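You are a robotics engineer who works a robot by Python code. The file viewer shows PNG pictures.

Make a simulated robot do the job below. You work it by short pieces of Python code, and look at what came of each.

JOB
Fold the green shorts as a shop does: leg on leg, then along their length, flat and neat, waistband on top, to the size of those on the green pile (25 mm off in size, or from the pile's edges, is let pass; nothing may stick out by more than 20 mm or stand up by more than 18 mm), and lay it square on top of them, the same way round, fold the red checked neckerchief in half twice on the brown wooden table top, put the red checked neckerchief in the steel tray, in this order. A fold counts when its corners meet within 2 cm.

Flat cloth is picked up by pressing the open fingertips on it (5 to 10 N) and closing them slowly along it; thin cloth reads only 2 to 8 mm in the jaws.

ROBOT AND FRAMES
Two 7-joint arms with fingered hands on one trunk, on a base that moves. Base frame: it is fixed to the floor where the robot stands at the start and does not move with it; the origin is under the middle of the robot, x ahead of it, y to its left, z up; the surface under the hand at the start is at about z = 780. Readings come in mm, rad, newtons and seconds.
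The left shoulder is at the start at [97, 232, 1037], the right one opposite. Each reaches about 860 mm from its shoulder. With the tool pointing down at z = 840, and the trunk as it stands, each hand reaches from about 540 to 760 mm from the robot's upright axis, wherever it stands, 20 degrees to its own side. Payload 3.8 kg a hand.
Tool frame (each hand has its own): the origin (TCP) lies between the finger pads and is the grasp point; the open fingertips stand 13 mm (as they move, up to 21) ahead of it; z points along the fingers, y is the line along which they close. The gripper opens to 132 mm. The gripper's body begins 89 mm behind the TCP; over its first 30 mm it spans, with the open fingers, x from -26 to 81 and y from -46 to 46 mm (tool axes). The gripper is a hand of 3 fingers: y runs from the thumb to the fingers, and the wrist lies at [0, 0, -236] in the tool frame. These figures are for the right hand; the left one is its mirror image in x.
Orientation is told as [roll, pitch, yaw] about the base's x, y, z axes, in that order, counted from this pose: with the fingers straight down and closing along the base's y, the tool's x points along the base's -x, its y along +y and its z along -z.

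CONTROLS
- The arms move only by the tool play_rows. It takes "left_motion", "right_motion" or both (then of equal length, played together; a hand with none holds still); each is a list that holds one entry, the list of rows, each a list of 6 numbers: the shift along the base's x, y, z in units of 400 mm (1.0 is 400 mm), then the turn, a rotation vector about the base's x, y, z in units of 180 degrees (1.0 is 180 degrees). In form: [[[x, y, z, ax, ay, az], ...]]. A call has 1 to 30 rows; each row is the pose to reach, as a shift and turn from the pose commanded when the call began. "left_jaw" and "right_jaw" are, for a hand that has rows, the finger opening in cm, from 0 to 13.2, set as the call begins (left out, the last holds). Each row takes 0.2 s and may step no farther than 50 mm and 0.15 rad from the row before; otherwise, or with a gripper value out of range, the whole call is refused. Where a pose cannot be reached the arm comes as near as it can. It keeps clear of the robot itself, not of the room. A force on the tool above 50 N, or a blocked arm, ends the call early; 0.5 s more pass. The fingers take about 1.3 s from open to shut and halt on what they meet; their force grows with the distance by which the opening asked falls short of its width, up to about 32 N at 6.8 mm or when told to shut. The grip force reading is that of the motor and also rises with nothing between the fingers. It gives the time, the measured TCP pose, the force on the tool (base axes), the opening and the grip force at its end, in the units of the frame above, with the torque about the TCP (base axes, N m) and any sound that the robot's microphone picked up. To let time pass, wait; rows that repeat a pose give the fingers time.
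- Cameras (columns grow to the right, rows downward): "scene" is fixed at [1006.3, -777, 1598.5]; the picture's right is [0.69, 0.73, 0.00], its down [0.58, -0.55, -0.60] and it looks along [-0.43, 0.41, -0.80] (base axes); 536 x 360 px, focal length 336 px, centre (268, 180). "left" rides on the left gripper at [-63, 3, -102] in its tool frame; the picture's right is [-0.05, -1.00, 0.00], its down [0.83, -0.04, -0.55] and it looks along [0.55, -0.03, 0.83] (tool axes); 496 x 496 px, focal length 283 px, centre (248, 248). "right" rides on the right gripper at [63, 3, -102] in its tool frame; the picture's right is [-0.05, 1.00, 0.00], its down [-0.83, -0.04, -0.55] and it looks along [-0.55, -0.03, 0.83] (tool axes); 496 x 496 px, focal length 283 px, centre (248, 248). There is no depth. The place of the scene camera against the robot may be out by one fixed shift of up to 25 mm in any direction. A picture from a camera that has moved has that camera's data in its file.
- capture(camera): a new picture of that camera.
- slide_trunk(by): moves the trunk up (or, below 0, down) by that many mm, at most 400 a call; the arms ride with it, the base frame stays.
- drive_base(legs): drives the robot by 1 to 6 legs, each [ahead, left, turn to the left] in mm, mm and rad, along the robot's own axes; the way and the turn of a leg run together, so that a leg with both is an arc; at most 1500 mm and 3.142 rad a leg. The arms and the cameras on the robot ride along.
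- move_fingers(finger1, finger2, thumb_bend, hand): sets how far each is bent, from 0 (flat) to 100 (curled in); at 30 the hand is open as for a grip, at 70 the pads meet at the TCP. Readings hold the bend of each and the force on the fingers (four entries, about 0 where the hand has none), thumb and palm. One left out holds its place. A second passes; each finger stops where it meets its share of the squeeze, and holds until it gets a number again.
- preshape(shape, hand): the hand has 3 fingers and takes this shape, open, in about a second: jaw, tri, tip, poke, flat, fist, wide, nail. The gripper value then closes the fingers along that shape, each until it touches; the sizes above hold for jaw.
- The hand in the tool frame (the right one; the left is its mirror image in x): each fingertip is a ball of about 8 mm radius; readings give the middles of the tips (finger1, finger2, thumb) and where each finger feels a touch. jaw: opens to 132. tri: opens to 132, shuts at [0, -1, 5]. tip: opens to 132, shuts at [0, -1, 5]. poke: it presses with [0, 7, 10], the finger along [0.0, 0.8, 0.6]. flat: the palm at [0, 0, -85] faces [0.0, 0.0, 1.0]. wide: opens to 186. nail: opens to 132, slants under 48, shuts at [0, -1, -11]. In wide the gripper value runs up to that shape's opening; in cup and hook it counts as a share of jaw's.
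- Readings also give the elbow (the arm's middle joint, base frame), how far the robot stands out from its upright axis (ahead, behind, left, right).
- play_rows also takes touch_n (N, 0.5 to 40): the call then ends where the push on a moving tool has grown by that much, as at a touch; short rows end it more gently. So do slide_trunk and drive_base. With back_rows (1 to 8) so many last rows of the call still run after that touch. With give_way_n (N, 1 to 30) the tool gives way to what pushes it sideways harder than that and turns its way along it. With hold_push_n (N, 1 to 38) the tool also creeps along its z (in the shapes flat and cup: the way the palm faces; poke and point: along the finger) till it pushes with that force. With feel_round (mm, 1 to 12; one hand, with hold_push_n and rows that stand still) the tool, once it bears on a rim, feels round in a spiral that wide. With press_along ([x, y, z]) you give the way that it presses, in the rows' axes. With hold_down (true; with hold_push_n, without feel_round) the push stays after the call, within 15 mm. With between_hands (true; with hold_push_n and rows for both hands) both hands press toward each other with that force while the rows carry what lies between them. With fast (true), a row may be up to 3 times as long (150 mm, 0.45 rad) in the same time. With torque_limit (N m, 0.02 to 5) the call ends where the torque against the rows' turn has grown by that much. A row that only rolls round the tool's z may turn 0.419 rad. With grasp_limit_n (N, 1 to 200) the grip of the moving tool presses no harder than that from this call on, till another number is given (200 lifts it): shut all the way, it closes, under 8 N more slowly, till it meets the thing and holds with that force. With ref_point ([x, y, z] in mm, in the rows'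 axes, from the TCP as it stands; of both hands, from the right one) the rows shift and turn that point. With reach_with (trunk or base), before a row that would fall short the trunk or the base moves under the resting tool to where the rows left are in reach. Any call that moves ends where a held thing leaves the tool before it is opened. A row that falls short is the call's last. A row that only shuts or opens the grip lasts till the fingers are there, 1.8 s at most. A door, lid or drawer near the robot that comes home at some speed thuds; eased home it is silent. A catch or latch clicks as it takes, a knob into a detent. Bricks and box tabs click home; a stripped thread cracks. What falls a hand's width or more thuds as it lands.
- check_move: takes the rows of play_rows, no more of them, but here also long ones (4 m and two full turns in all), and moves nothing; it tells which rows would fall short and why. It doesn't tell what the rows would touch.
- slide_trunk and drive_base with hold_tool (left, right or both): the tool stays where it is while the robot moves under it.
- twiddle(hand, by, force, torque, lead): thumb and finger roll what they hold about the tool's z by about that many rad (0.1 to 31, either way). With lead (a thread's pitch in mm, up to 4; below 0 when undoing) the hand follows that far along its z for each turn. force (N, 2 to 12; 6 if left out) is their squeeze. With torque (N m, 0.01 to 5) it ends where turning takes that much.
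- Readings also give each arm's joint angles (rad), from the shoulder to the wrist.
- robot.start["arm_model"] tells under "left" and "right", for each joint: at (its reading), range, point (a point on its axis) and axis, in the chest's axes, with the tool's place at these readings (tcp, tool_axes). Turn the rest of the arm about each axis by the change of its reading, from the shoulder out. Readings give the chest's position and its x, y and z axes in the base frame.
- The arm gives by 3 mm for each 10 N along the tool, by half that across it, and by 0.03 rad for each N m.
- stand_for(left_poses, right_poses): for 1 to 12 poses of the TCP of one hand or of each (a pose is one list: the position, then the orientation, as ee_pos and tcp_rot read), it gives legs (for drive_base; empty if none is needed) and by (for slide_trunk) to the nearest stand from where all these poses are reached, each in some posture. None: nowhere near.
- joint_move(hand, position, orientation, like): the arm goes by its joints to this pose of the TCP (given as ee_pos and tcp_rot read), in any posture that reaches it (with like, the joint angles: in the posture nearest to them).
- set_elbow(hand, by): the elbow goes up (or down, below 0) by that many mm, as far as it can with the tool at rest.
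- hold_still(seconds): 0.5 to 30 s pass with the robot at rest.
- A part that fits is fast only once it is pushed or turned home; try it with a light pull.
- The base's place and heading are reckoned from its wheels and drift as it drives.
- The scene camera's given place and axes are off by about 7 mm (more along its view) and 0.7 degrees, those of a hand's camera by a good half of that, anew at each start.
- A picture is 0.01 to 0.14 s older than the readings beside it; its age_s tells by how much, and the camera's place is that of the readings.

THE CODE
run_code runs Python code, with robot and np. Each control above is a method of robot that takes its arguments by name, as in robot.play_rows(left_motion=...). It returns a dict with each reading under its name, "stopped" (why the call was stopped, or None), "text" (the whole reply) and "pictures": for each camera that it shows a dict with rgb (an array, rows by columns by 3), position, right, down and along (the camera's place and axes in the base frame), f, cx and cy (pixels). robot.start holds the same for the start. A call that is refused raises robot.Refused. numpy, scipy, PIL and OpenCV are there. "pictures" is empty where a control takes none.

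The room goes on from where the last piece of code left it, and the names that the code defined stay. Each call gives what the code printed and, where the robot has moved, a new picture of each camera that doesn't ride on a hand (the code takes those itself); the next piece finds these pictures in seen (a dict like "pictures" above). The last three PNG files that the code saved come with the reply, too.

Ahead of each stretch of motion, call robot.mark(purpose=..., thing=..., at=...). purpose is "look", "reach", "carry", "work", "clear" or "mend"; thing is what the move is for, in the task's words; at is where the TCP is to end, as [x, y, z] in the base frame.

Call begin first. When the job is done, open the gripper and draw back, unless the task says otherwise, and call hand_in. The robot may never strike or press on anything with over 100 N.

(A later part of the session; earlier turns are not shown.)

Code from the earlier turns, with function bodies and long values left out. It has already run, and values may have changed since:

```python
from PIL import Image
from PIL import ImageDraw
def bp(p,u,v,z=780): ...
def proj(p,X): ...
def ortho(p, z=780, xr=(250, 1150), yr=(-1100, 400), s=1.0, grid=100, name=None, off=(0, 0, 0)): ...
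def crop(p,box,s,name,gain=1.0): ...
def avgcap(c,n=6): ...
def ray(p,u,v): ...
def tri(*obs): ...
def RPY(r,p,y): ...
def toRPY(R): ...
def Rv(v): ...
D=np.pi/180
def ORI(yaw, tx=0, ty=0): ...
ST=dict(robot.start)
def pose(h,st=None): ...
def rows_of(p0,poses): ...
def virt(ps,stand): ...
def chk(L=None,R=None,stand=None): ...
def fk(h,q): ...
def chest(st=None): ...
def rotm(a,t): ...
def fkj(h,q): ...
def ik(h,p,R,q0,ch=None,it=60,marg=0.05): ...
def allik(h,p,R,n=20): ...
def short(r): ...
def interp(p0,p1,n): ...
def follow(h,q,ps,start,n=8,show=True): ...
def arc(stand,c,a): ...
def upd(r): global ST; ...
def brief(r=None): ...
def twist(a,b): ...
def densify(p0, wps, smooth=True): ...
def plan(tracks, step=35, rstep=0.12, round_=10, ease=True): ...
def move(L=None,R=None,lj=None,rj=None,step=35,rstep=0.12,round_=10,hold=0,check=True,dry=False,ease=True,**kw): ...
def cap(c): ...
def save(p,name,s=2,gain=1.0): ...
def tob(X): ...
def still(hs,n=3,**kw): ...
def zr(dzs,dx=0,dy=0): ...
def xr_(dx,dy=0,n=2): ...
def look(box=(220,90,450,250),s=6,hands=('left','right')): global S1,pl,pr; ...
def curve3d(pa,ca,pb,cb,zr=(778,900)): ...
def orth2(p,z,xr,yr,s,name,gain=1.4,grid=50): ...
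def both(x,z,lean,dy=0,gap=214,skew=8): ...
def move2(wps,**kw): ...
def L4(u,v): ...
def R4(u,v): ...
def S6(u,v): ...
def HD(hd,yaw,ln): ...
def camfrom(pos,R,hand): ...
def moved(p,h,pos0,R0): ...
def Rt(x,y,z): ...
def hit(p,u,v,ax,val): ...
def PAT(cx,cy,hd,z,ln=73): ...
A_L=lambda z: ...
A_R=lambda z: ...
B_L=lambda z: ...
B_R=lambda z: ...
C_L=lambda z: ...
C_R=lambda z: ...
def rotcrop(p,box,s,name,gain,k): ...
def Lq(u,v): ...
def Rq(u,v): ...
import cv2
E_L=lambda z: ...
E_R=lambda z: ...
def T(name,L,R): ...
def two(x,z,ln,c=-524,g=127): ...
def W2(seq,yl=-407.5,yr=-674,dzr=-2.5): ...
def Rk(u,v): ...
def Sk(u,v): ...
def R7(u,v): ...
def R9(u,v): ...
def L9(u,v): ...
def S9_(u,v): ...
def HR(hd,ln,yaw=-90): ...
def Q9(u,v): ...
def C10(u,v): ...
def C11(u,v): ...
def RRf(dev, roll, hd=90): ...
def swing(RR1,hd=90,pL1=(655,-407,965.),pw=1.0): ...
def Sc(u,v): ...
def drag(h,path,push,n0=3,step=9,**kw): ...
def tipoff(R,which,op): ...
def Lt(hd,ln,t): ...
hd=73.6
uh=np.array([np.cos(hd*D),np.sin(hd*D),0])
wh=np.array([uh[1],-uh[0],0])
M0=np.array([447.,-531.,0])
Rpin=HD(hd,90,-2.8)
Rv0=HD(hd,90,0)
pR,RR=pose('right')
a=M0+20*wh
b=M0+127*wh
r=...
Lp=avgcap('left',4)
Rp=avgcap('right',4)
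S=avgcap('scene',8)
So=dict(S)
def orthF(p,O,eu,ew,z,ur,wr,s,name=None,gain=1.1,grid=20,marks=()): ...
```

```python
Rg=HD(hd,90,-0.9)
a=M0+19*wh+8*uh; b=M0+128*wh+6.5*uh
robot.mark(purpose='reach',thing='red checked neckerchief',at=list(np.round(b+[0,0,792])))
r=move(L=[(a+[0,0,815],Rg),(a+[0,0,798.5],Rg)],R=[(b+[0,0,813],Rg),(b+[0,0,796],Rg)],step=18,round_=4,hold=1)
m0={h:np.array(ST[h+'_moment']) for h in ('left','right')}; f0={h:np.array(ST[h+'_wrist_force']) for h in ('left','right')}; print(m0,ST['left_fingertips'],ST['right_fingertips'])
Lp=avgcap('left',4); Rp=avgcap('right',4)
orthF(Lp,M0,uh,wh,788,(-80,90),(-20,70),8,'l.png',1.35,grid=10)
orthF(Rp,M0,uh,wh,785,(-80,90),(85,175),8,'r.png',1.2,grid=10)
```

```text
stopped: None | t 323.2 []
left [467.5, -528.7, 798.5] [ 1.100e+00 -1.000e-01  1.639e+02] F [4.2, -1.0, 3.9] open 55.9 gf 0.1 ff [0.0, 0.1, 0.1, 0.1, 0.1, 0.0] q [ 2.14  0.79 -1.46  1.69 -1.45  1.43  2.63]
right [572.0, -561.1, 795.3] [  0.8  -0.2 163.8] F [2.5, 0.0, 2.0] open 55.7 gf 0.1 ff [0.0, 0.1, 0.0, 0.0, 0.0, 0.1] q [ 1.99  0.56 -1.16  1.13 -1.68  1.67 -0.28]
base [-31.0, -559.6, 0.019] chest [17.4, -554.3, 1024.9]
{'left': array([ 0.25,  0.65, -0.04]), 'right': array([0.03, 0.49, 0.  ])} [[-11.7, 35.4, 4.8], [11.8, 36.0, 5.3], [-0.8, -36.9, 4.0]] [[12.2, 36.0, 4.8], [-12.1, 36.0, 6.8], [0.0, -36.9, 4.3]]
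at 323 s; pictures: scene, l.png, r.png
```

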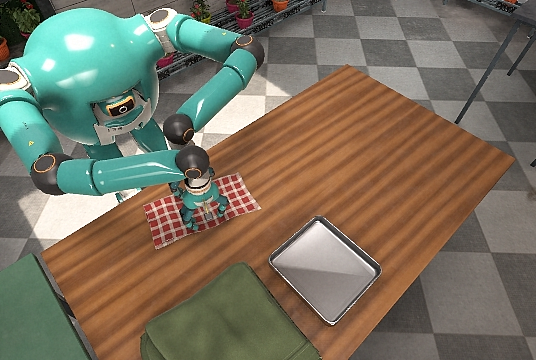

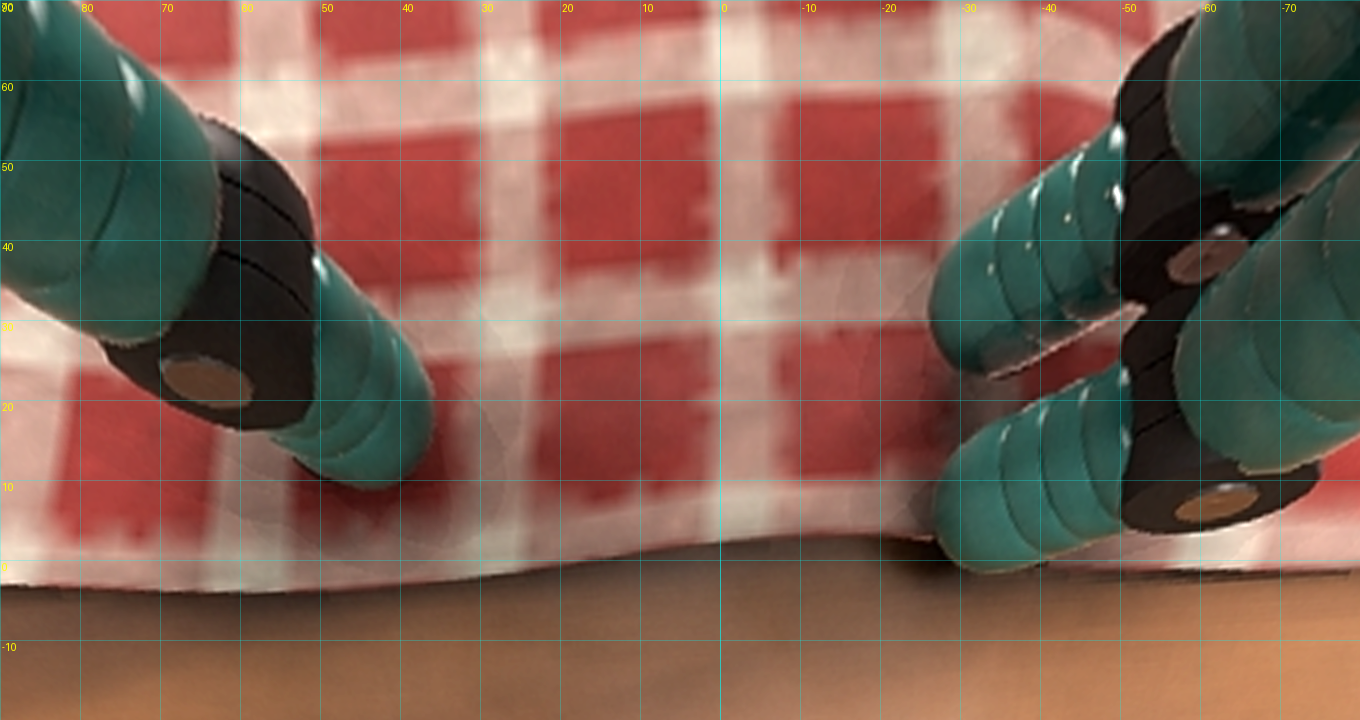

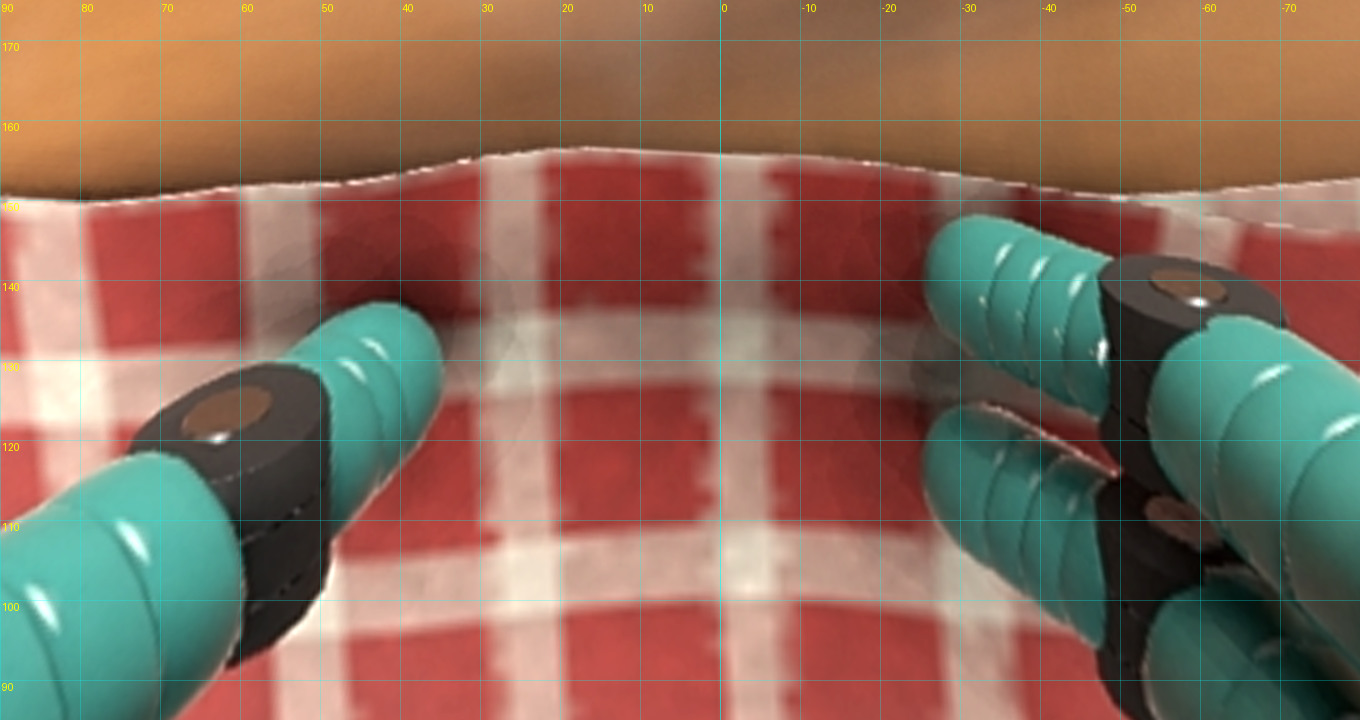

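```python
robot.mark(purpose='work',thing='red checked neckerchief',at=list(np.round(b+[0,0,792])))
rl=[[0,0,-1.5/400,0,0,0]]*7; sh=-1.0*uh/400; rr=[[sh[0],sh[1],-1.5/400,0,0,0]]*7
r=upd(robot.play_rows(left_motion=[rl],right_motion=[rr],hold_push_n=9,press_along=[0,0,-1],hold_down=True)); brief(r)
for h in ('left','right'):
    dm=np.array(r[h+'_moment'])-m0[h]; df=np.array(r[h+'_wrist_force'])-f0[h]
    print(h,'df',df.round(1),'centre of pressure u,w',np.round(np.array([dm@wh,-(dm@uh)])/df[2]*1000),r[h+'_fingertips'])
```

```text
stopped: None | t 324.9 []
left [467.3, -528.8, 793.9] [8.000e-01 1.000e-01 1.639e+02] F [4.5, -0.5, 10.3] open 55.9 gf 0.1 ff [0.1, 0.1, 0.0, 0.0, 0.1, 0.0] q [ 2.13  0.79 -1.46  1.69 -1.46  1.43  2.63]
right [571.6, -561.7, 790.3] [9.000e-01 1.000e-01 1.638e+02] F [2.5, -0.8, 8.4] open 55.9 gf 0.0 ff [0.1, 0.1, 0.0, 0.0, 0.0, 0.0] q [ 1.98  0.55 -1.17  1.13 -1.69  1.66 -0.27]
base [-30.9, -559.6, 0.019] chest [16.7, -554.3, 1025.0]
left df [0.3 0.5 6.4] centre of pressure u,w [38. -3.] [[-11.7, 35.4, 4.8], [11.8, 36.0, 5.3], [-0.8, -36.9, 4.0]]
right df [ 0.  -0.8  6.4] centre of pressure u,w [-14.   1.] [[12.2, 36.0, 4.8], [-12.0, 36.0, 5.4], [0.0, -36.9, 4.3]]
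at 325 s; pictures: scene
```

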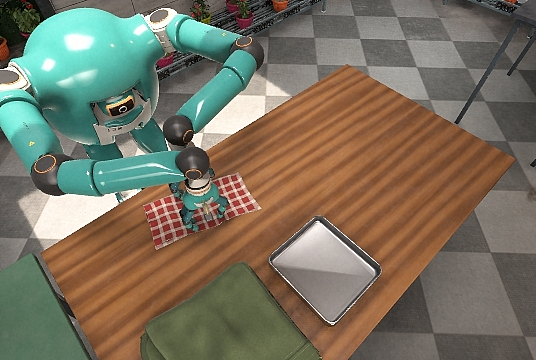

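```python
rl=[[0,0,0]+list(wh*1.1/180)]*4; rr=[[0,0,0]+list(-wh*0.25/180)]*4
r=upd(robot.play_rows(left_motion=[rl],right_motion=[rr],hold_push_n=10,press_along=[0,0,-1],hold_down=True)); brief(r)
def cop(r):
  for h in ('left','right'):
    dm=np.array(r[h+'_moment'])-m0[h]; df=np.array(r[h+'_wrist_force'])-f0[h]
    print(h,'df',df.round(1),'centre of pressure u,w',np.round(np.array([dm@wh,-(dm@uh)])/df[2]*1000),r[h+'_fingertips'])
cop(r)
```

```text
stopped: None | t 326.3 []
left [467.2, -529.7, 793.4] [ 1.000e-01 -1.000e-01  1.638e+02] F [3.7, -0.3, 9.6] open 56.1 gf 0.1 ff [0.0, 0.1, 0.0, 0.0, 0.0, 0.0] q [ 2.14  0.78 -1.47  1.68 -1.46  1.44  2.64]
right [571.6, -561.5, 790.2] [  1.2   0.2 163.8] F [2.5, -1.0, 10.8] open 56.1 gf 0.1 ff [0.1, 0.1, 0.1, 0.0, 0.0, 0.1] q [ 1.99  0.55 -1.17  1.13 -1.69  1.66 -0.28]
base [-31.0, -559.6, 0.019] chest [16.5, -554.3, 1025.0]
left df [-0.5  0.7  5.7] centre of pressure u,w [-9. -1.] [[-11.7, 35.4, 4.8], [11.8, 36.0, 5.3], [-0.8, -36.9, 4.0]]
right df [ 0.  -1.   8.8] centre of pressure u,w [-16.   5.] [[12.2, 36.0, 4.8], [-12.0, 36.0, 5.4], [0.0, -36.9, 4.3]]
at 326 s; pictures: scene
```

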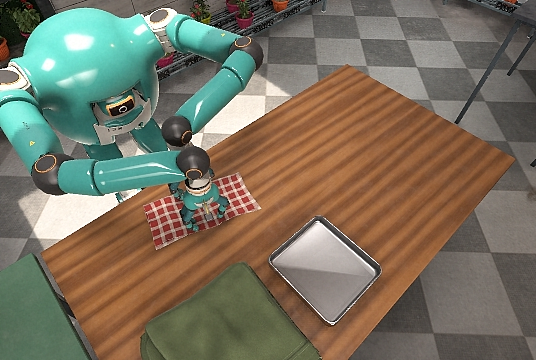

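```python
r=still(['left','right'],12,left_jaw=0,right_jaw=0,grasp_limit_n=7,hold_push_n=10,press_along=[0,0,-1]); cop(r)
Lp=avgcap('left',3); Rp=avgcap('right',3);S=avgcap('scene',6); So=dict(S); So['position']=np.array(S['position'])+[18,14,0]
save(Lp,'l.png',2,1.2); save(Rp,'r.png',2,1.1); orthF(So,M0,uh,wh,783,(-175,175),(-25,180),3,'s.png')
```

```text
stopped: None | t 329.2 []
left [467.2, -530.6, 794.2] [1.000e-01 2.000e-01 1.638e+02] F [4.6, -2.6, 9.9] open 2.2 gf 0.4 ff [0.1, 0.1, 0.0, 0.0, 0.1, 0.0] q [ 2.14  0.78 -1.47  1.69 -1.46  1.43  2.64]
right [571.6, -561.5, 791.5] [1.100e+00 1.000e-01 1.638e+02] F [1.0, -1.4, 12.7] open 0.0 gf 0.8 ff [0.0, 0.0, 0.1, 0.1, 0.0, 0.0] q [ 1.99  0.55 -1.17  1.13 -1.69  1.66 -0.28]
base [-31.0, -559.6, 0.019] chest [16.4, -554.4, 1024.7]
left df [ 0.4 -1.6  6. ] centre of pressure u,w [-5. 14.] [[-12.7, 9.2, 5.0], [12.5, 6.0, 5.8], [-0.9, -12.4, 3.0]]
right df [-1.5 -1.4 10.7] centre of pressure u,w [-1. -2.] [[12.8, 7.5, 5.4], [-13.0, 5.5, 5.3], [-0.3, -11.5, 5.1]]
at 330 s; pictures: scene, l.png, r.png, s.png
```

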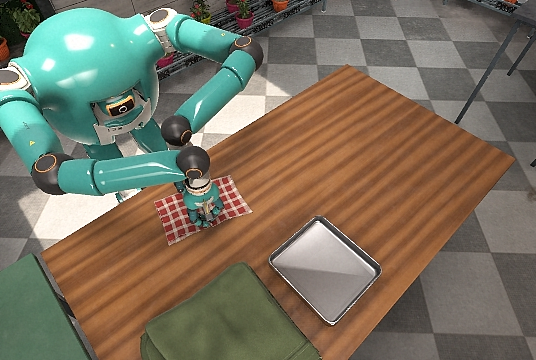

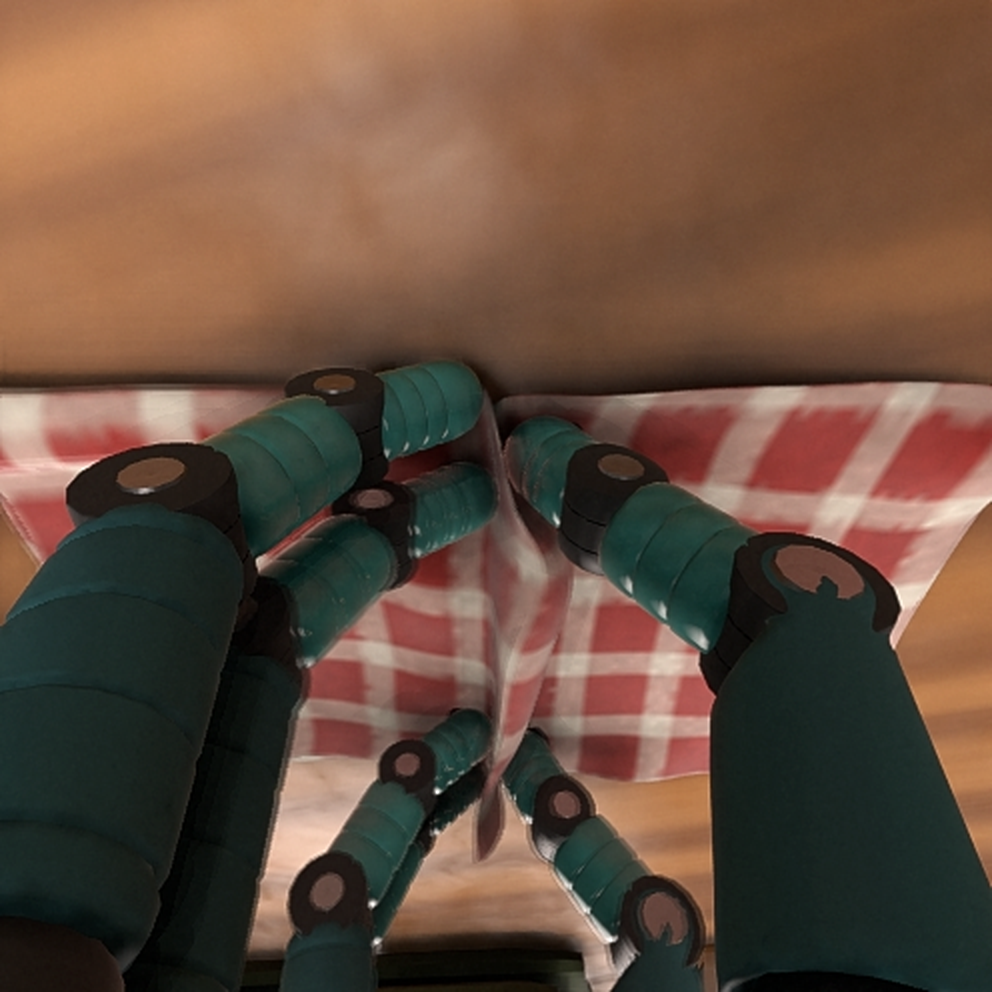

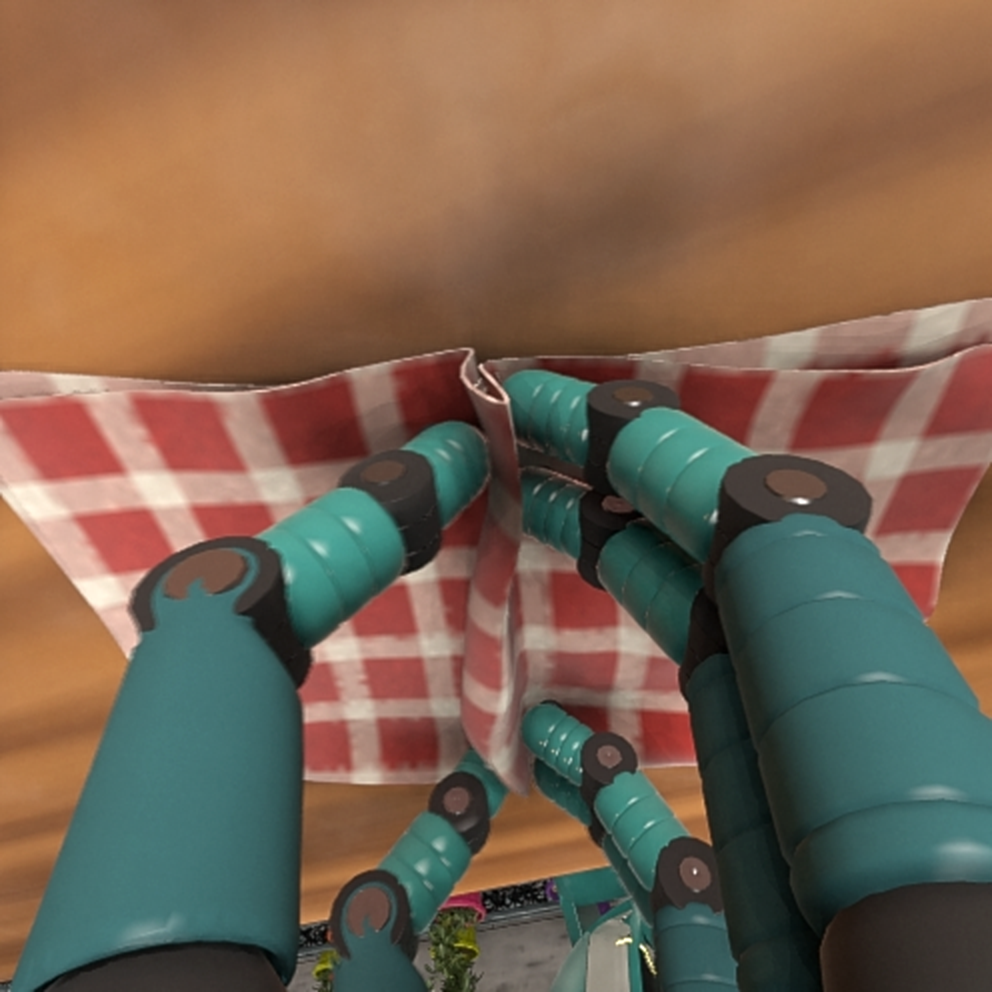

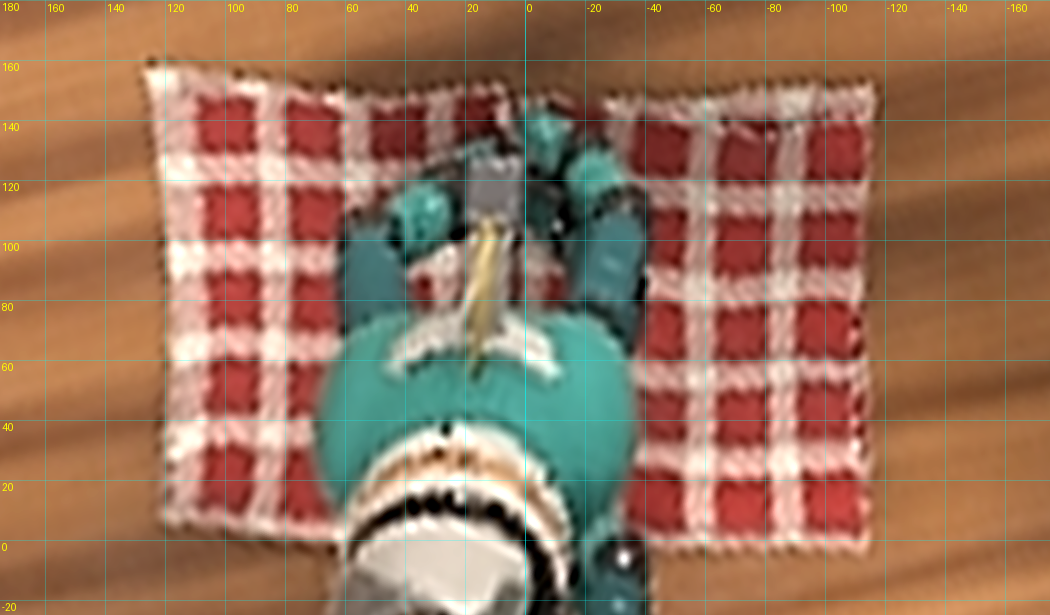

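```python
r=still(['left','right'],3,left_jaw=0,right_jaw=0,grasp_limit_n=15)
pL,RL=pose('left'); pR,RR=pose('right')
robot.mark(purpose='work',thing='red checked neckerchief',at=list(np.round(pR+[0,0,160])))
Rg0=HD(hd,90,0)
r=move(L=[(pL+[0,0,30]+wh*0.7,RL),(pL+[0,0,160]+wh*1.2,RL)],R=[(pR+[0,0,30]-wh*0.7,RR),(pR+[0,0,160]-wh*1.2,RR)],step=16,round_=0)
Lp=avgcap('left',3); Rp=avgcap('right',3);S=avgcap('scene',6)
save(Lp,'l.png',2,1.2); save(Rp,'r.png',2,1.1); crop(S,(110,110,290,270),6,'c.png',1.1)
```

```text
stopped: None | t 330.4 []
left [467.4, -529.8, 794.0] [  0.    0.3 163.7] F [5.1, -1.8, 9.6] open 0.0 gf 15.2 ff [0.0, 0.1, 0.0, 0.0, 0.1, 0.1] q [ 2.14  0.78 -1.47  1.69 -1.47  1.43  2.64]
right [571.9, -560.8, 790.9] [1.000e+00 1.000e-01 1.638e+02] F [1.5, 0.6, 10.9] open 0.0 gf 15.4 ff [0.0, 0.0, 0.1, 0.1, 0.1, 0.0] q [ 1.99  0.55 -1.17  1.13 -1.69  1.66 -0.28]
base [-31.0, -559.6, 0.019] chest [16.6, -554.2, 1024.7]
stopped: None | t 333.6 []
left [468.9, -529.0, 950.8] [ 2.000e-01 -1.000e-01  1.638e+02] F [4.2, -0.9, 4.0] open 0.0 gf 15.0 ff [0.0, 0.0, 0.0, 0.1, 0.0, 0.0] q [ 2.36  0.81 -1.32  1.56 -1.24  1.69  2.57]
right [570.3, -561.3, 945.9] [  1.2   0.  163.8] F [2.3, -0.1, 1.5] open 0.0 gf 15.7 ff [0.0, 0.0, 0.0, 0.0, 0.0, 0.1] q [ 2.29  0.58 -1.22  0.99 -1.47  1.83 -0.33]
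base [-31.0, -559.6, 0.019] chest [17.4, -554.3, 1024.7]
at 335 s; pictures: scene, l.png, r.png, c.png
```

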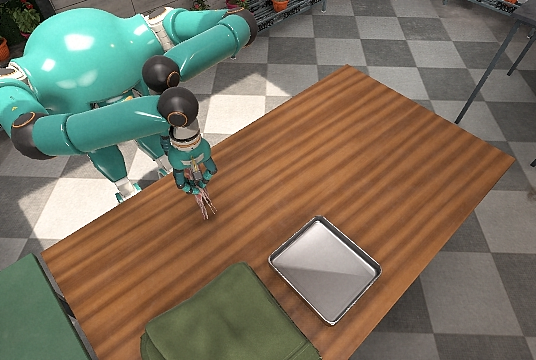

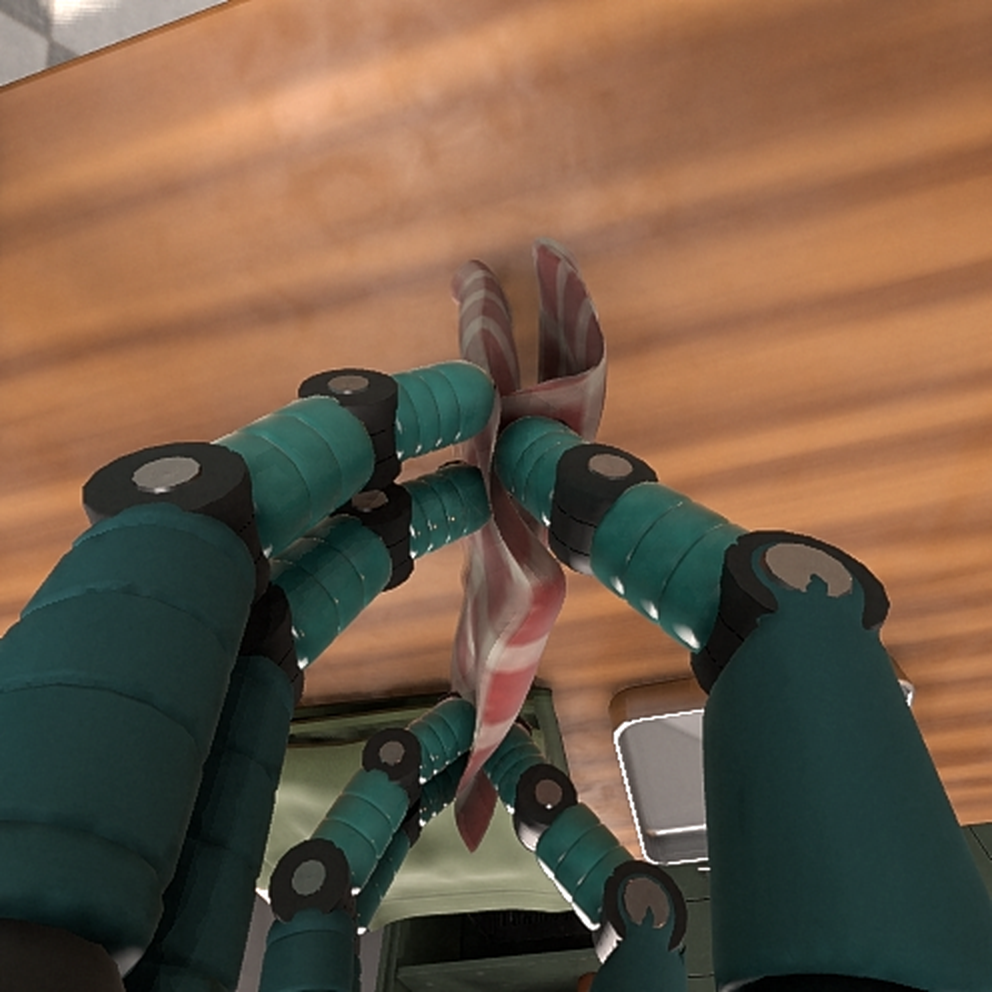

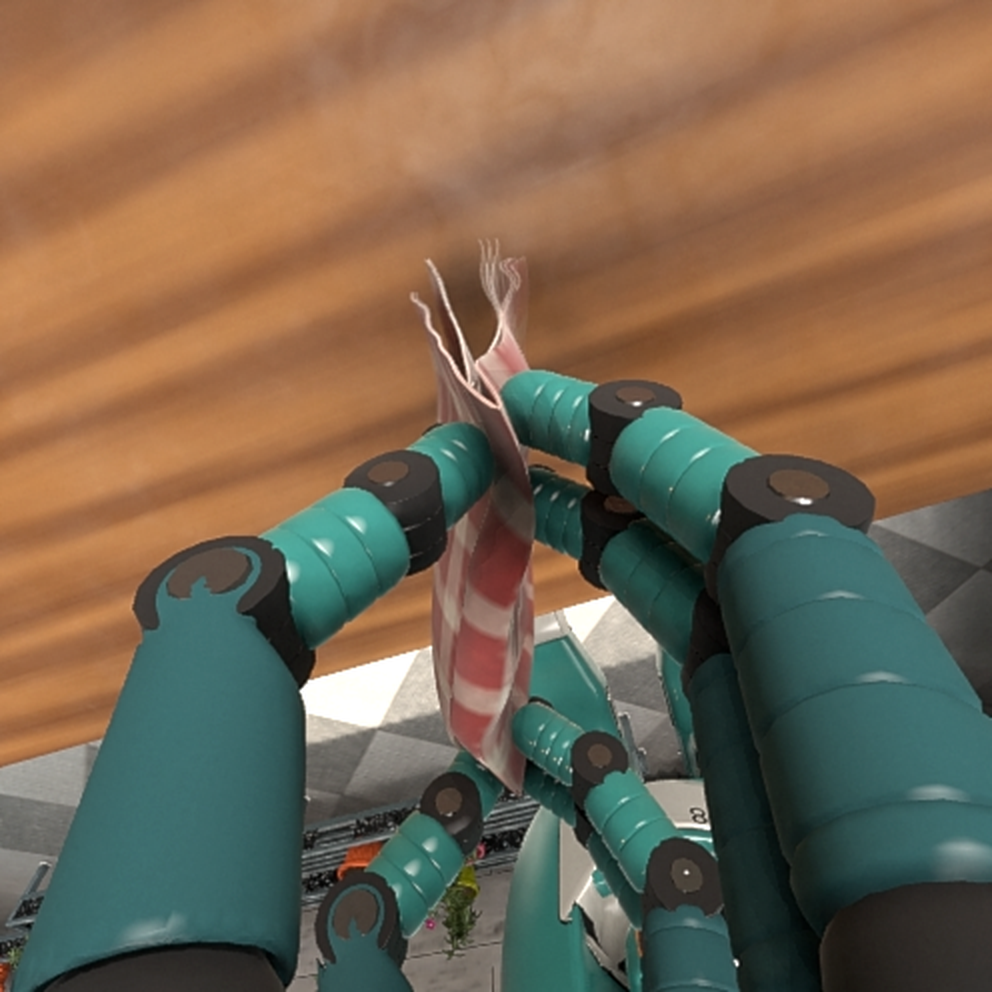

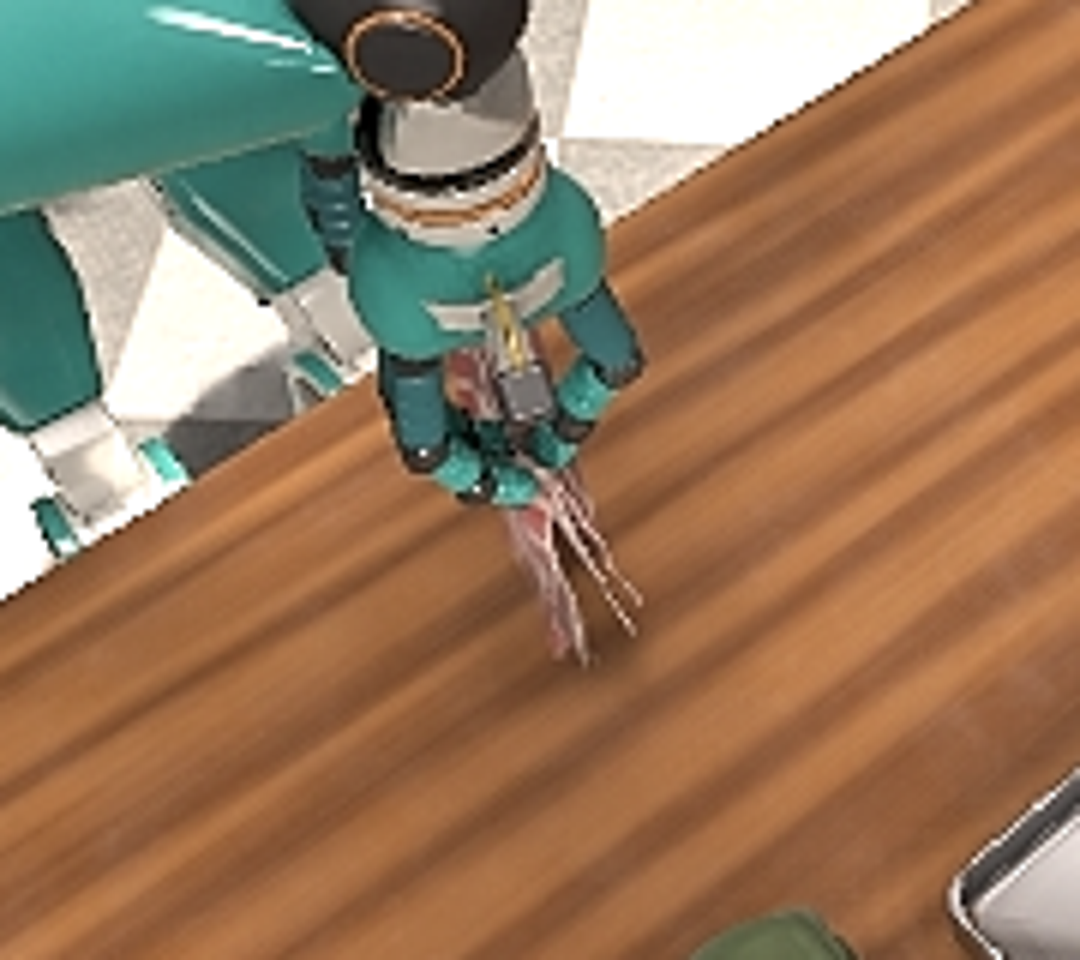

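```python
Lp=cap('left'); Rp=cap('right');S=avgcap('scene',6);So=dict(S); So['position']=np.array(S['position'])+[18,14,0]
crop(Lp,(200,105,330,245),7,'l.png',1.4); crop(Rp,(185,105,295,225),8,'r.png',1.2); crop(S,(180,175,230,230),16,'c.png',1.1)
```

```text
at 335 s; pictures: l.png, r.png, c.png
```

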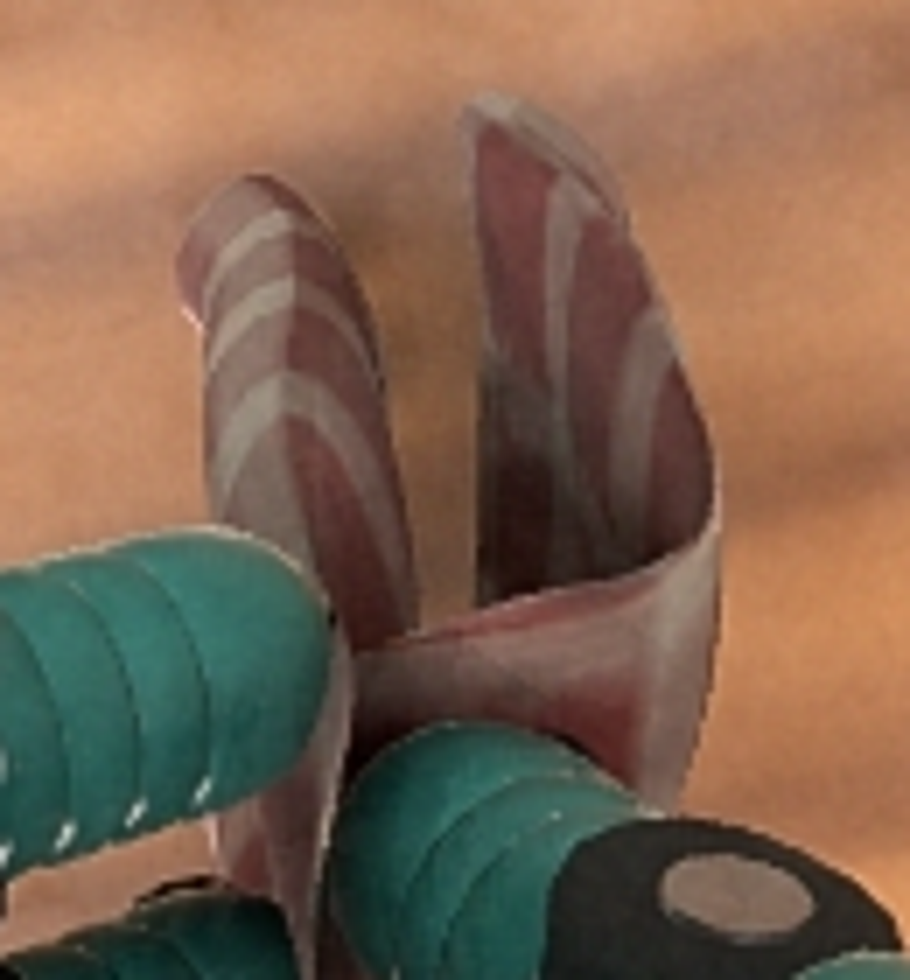

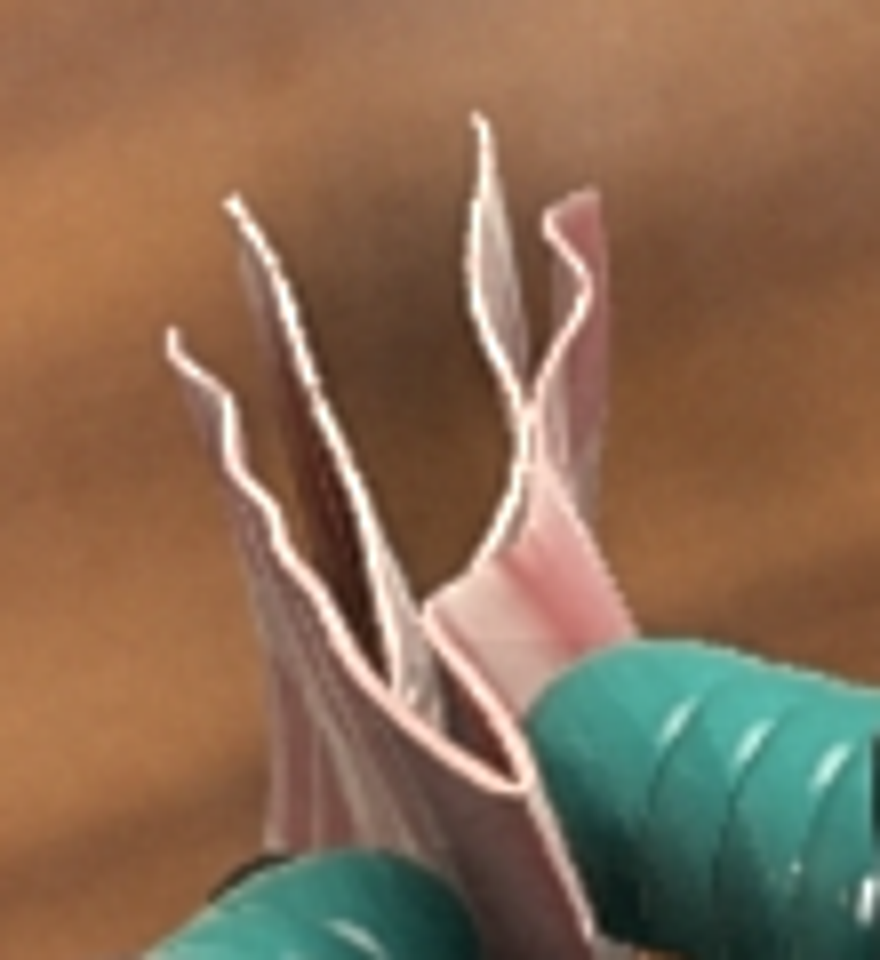

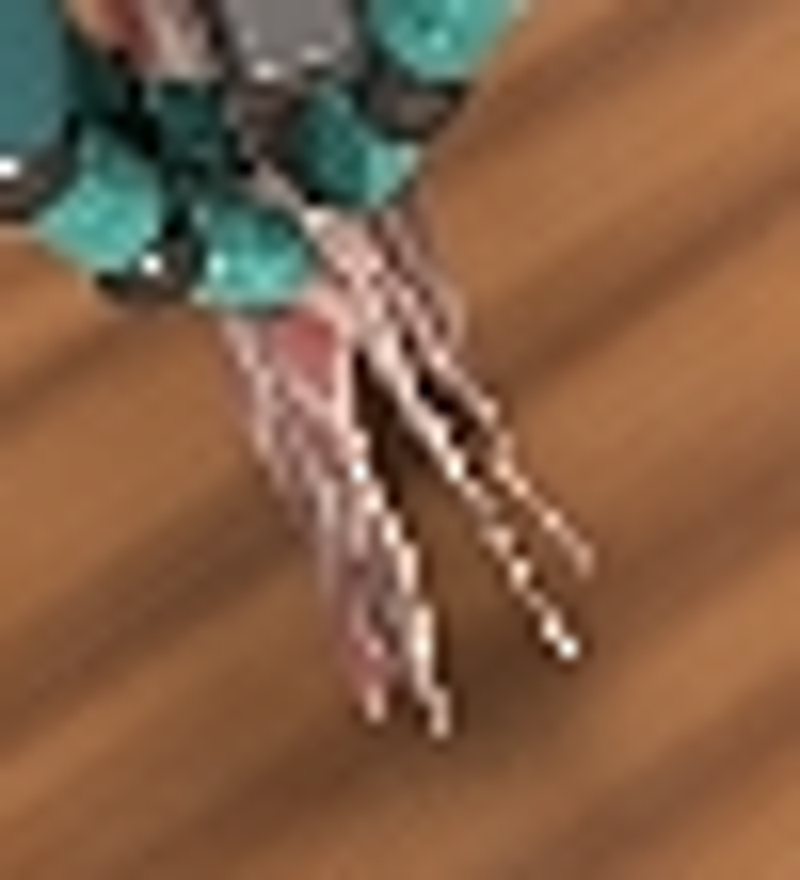

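```python
pR,RR=pose('right'); pL,RL=pose('left')
# scene offset refined on the right hand's tips
C={}
for n,a_,b_ in [('TL',(172,330),(592,570)),('LL',(232,198),(573,657)),('LR',(478,114),(442,735)),('TR',(595,190),(374,715))]:
    X,e=tri((Rp,185+a_[0]/8,105+a_[1]/8),(So,180+b_[0]/16,175+b_[1]/16)); C[n]=X; d_=X-pR
    print(n,'u,w,z from right TCP',np.round([d_@uh,d_@wh,d_[2]],1),e)
print(np.linalg.norm(pR-pL))
```

```text
TL u,w,z from right TCP [  26.6   12.2 -112.7] [1.0, 1.0]
LL u,w,z from right TCP [  19.6   21.6 -120.5] [2.0, 2.0]
LR u,w,z from right TCP [  -4.4   27.2 -119.1] [3.0, 3.0]
TR u,w,z from right TCP [ -13.9   20.8 -115.9] [2.4, 2.4]
106.53290571461943
at 335 s; pictures: none, as the robot has not moved
```

```python
def pair(c,h_,ln,sep=104,dz=3):
    w_=np.array([np.sin(h_*D),-np.cos(h_*D),0]); R_=HD(h_,90,ln); c=np.array(c,float)
    return (c-w_*sep/2+[0,0,dz/2],R_),(c+w_*sep/2-[0,0,dz/2],R_)
from scipy.interpolate import PchipInterpolator
def pairpath(keys,n=6):
    K=np.array(keys,float); t=np.arange(len(K)); f=PchipInterpolator(t,K); ts=np.linspace(0,len(K)-1,(len(K)-1)*n+1)[1:]
    P=[pair(k[:3],k[3],k[4],k[5],k[6] if len(k)>6 else 3) for k in f(ts)]
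    return [p[0] for p in P],[p[1] for p in P]
c0=(pL+pR)/2; d_=pR-pL; h0=np.degrees(np.arctan2(d_[0],-d_[1])); print(c0,h0,np.linalg.norm(d_[:2]))
keys=[[*c0,73.0,0,106.4,4.9],[575,-510,950,35,18,104.5,3],[628,-482,932,0,44,104,3],[624,-480,897,0,48,104,3],[592,-480,874,0,51,104,3]]
L,R=pairpath(keys)
move(L=L,R=R,dry=True,round_=0,step=22,rstep=0.09)
a1,b1=pair([592,-480,874],0,51); a2,b2=pair([520,-480,820],0,57); a3,b3=pair([490,-480,808],0,58); a4,b4=pair([455,-480,815],0,58)
print(short(chk(L=L[2::3]+[a2,a3,a4],R=R[2::3]+[b2,b3,b4])))
```

```text
[ 519.6  -545.15  948.35] 72.33121949695276 106.42015786494584
CHECK 22 rows: every row is in reach
left hand would fall short: row 11 (row 11: joint 4 at its end (1 is at the shoulder); short by 9.0 mm and 0.0 rad; another posture of the arm reaches the last pose; with reach_with the robot looks for a place from which the rows are in reach)
at 335 s; pictures: scene
```

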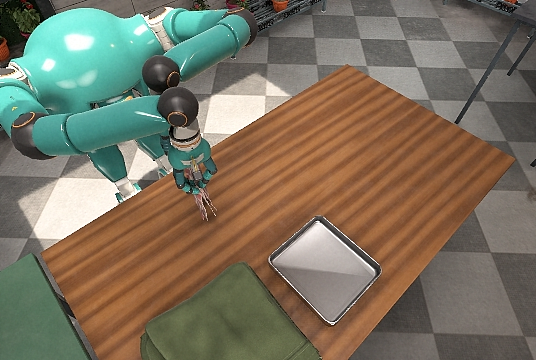

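```python
keys=[[*c0,73.0,0,106.4,4.9],[585,-510,950,35,18,104.5,3],[640,-482,932,0,44,104,3],[638,-480,897,0,48,104,3],[606,-480,874,0,51,104,3]]
L,R=pairpath(keys)
robot.mark(purpose='work',thing='red checked neckerchief',at=[606,-532,873])
r=move(L=L,R=R,round_=0,step=18,rstep=0.075)
Lp=avgcap('left',3); Rp=avgcap('right',3);S=avgcap('scene',6);So=dict(S); So['position']=np.array(S['position'])+[18,14,0]
save(Lp,'l.png',2,1.2); save(Rp,'r.png',2,1.1); crop(S,(170,130,310,260),7,'c.png',1.1)
```

```text
stopped: None | t 340.4 []
left [606.0, -427.3, 875.1] [-51.2   0.   89.8] F [1.7, 1.4, 3.2] open 0.0 gf 15.0 ff [0.0, 0.0, 0.1, 0.1, 0.1, 0.0] q [ 2.12  1.12 -1.54  2.04 -2.4   1.26  1.61]
right [606.2, -532.4, 872.3] [-50.9  -0.1  90. ] F [2.5, 0.2, 0.8] open 0.0 gf 14.8 ff [0.0, 0.0, 0.0, 0.0, 0.0, 0.0] q [ 2.11  0.7  -1.43  1.78 -2.41  1.48  1.66]
base [-31.0, -559.6, 0.019] chest [17.2, -554.1, 1025.8]
at 341 s; pictures: scene, l.png, r.png, c.png
```

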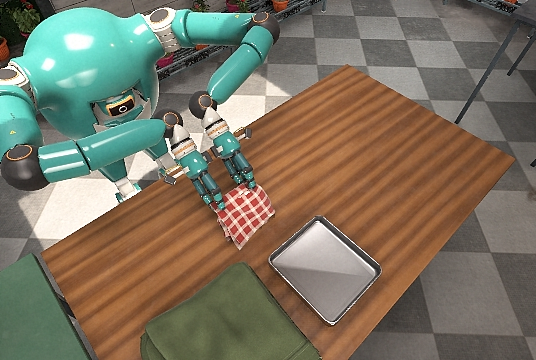

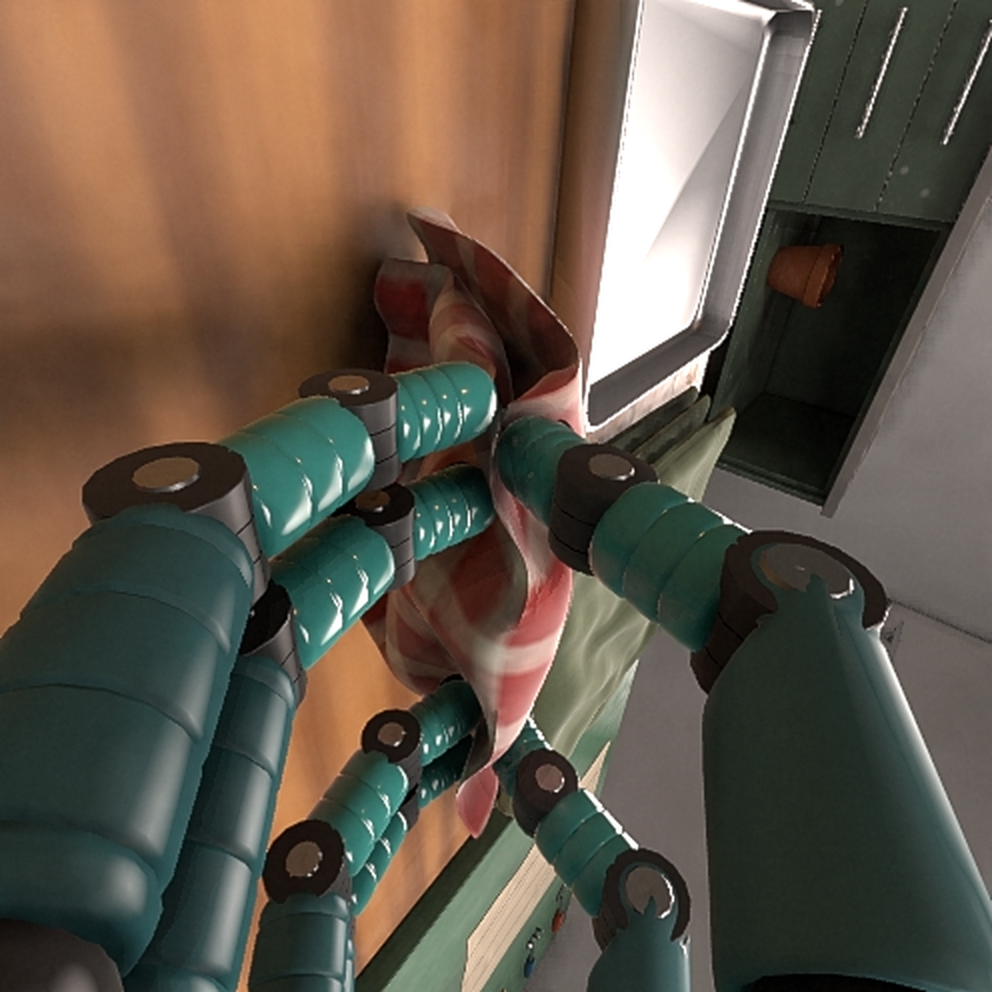

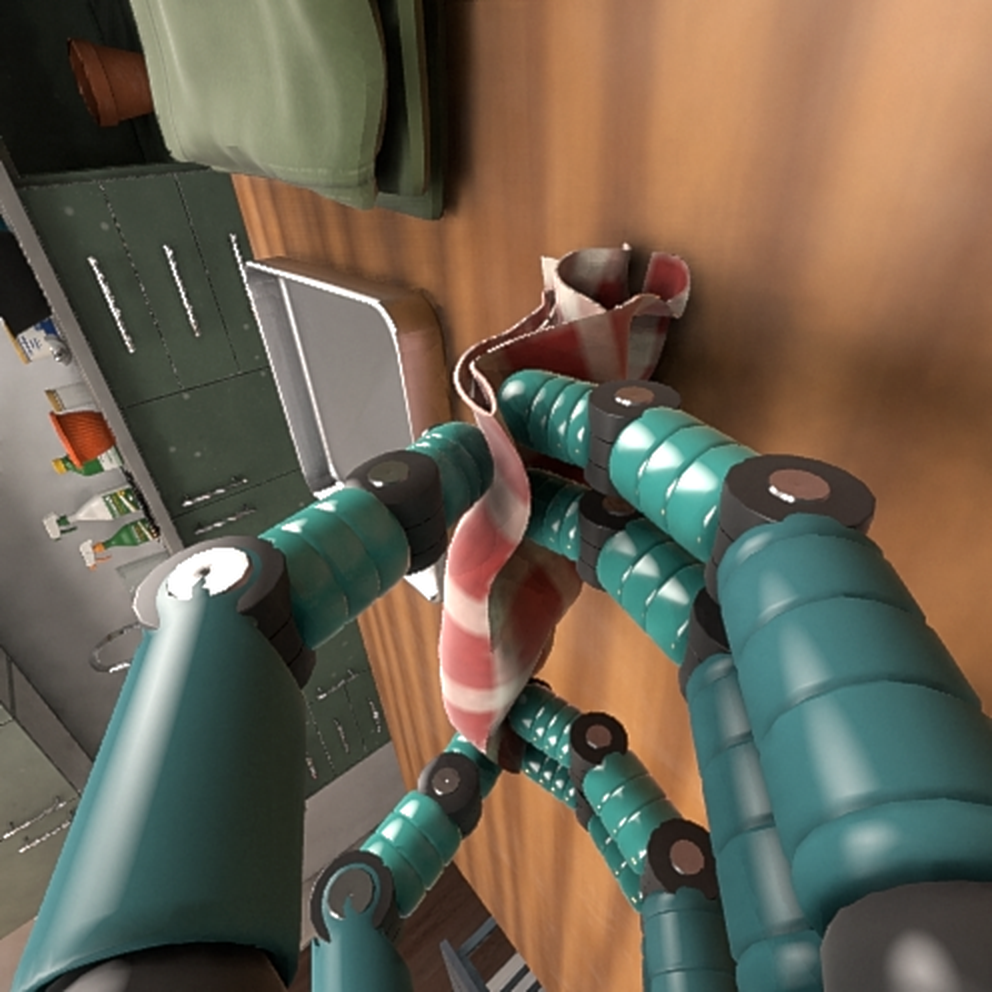

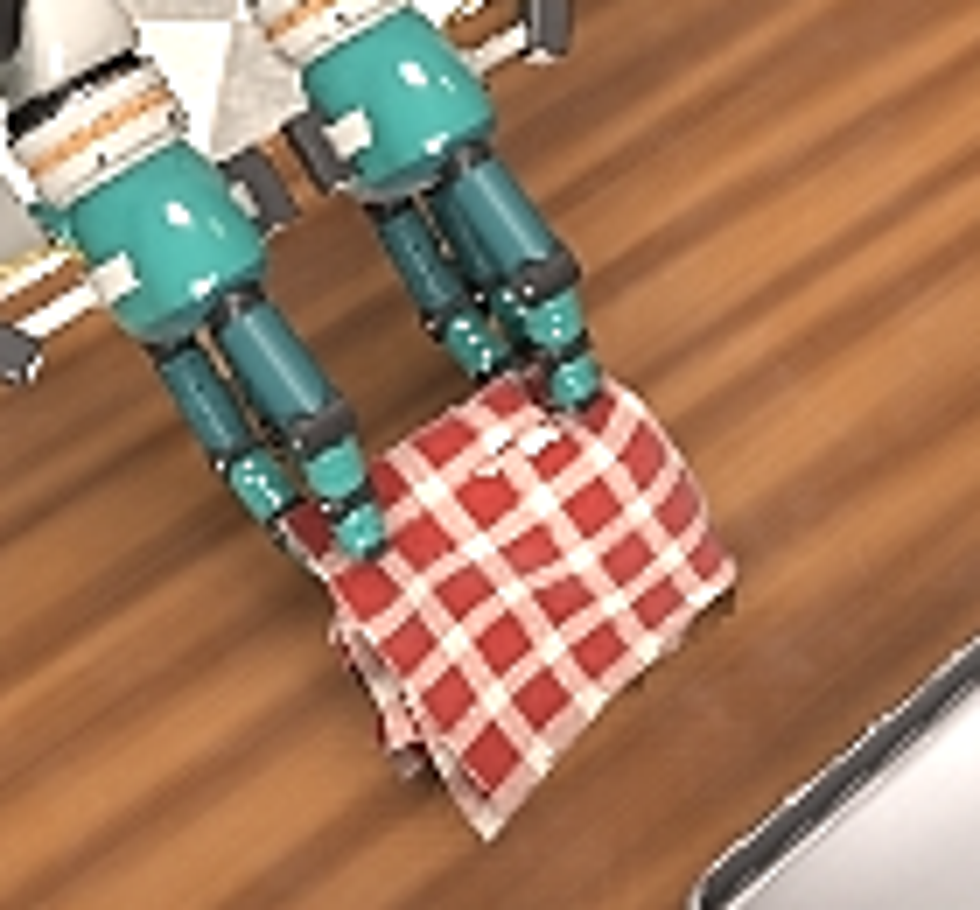

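```python
crop(Rp,(215,110,365,230),8,'r.png',1.25); crop(Lp,(170,95,305,215),8,'l.png',1.6)
for n,(u,v) in dict(LL=(542,257),LR=(626,244),TR=(688,262)).items(): print(n,np.round(bp(Rp,u/2,v/2,782)))
print(Rp['position'])
```

```text
LL [ 689. -551.  782.]
LR [ 650. -560.  782.]
TR [ 627. -557.  782.]
[ 525.4 -595.3  934.1]
at 341 s; pictures: r.png, l.png
```

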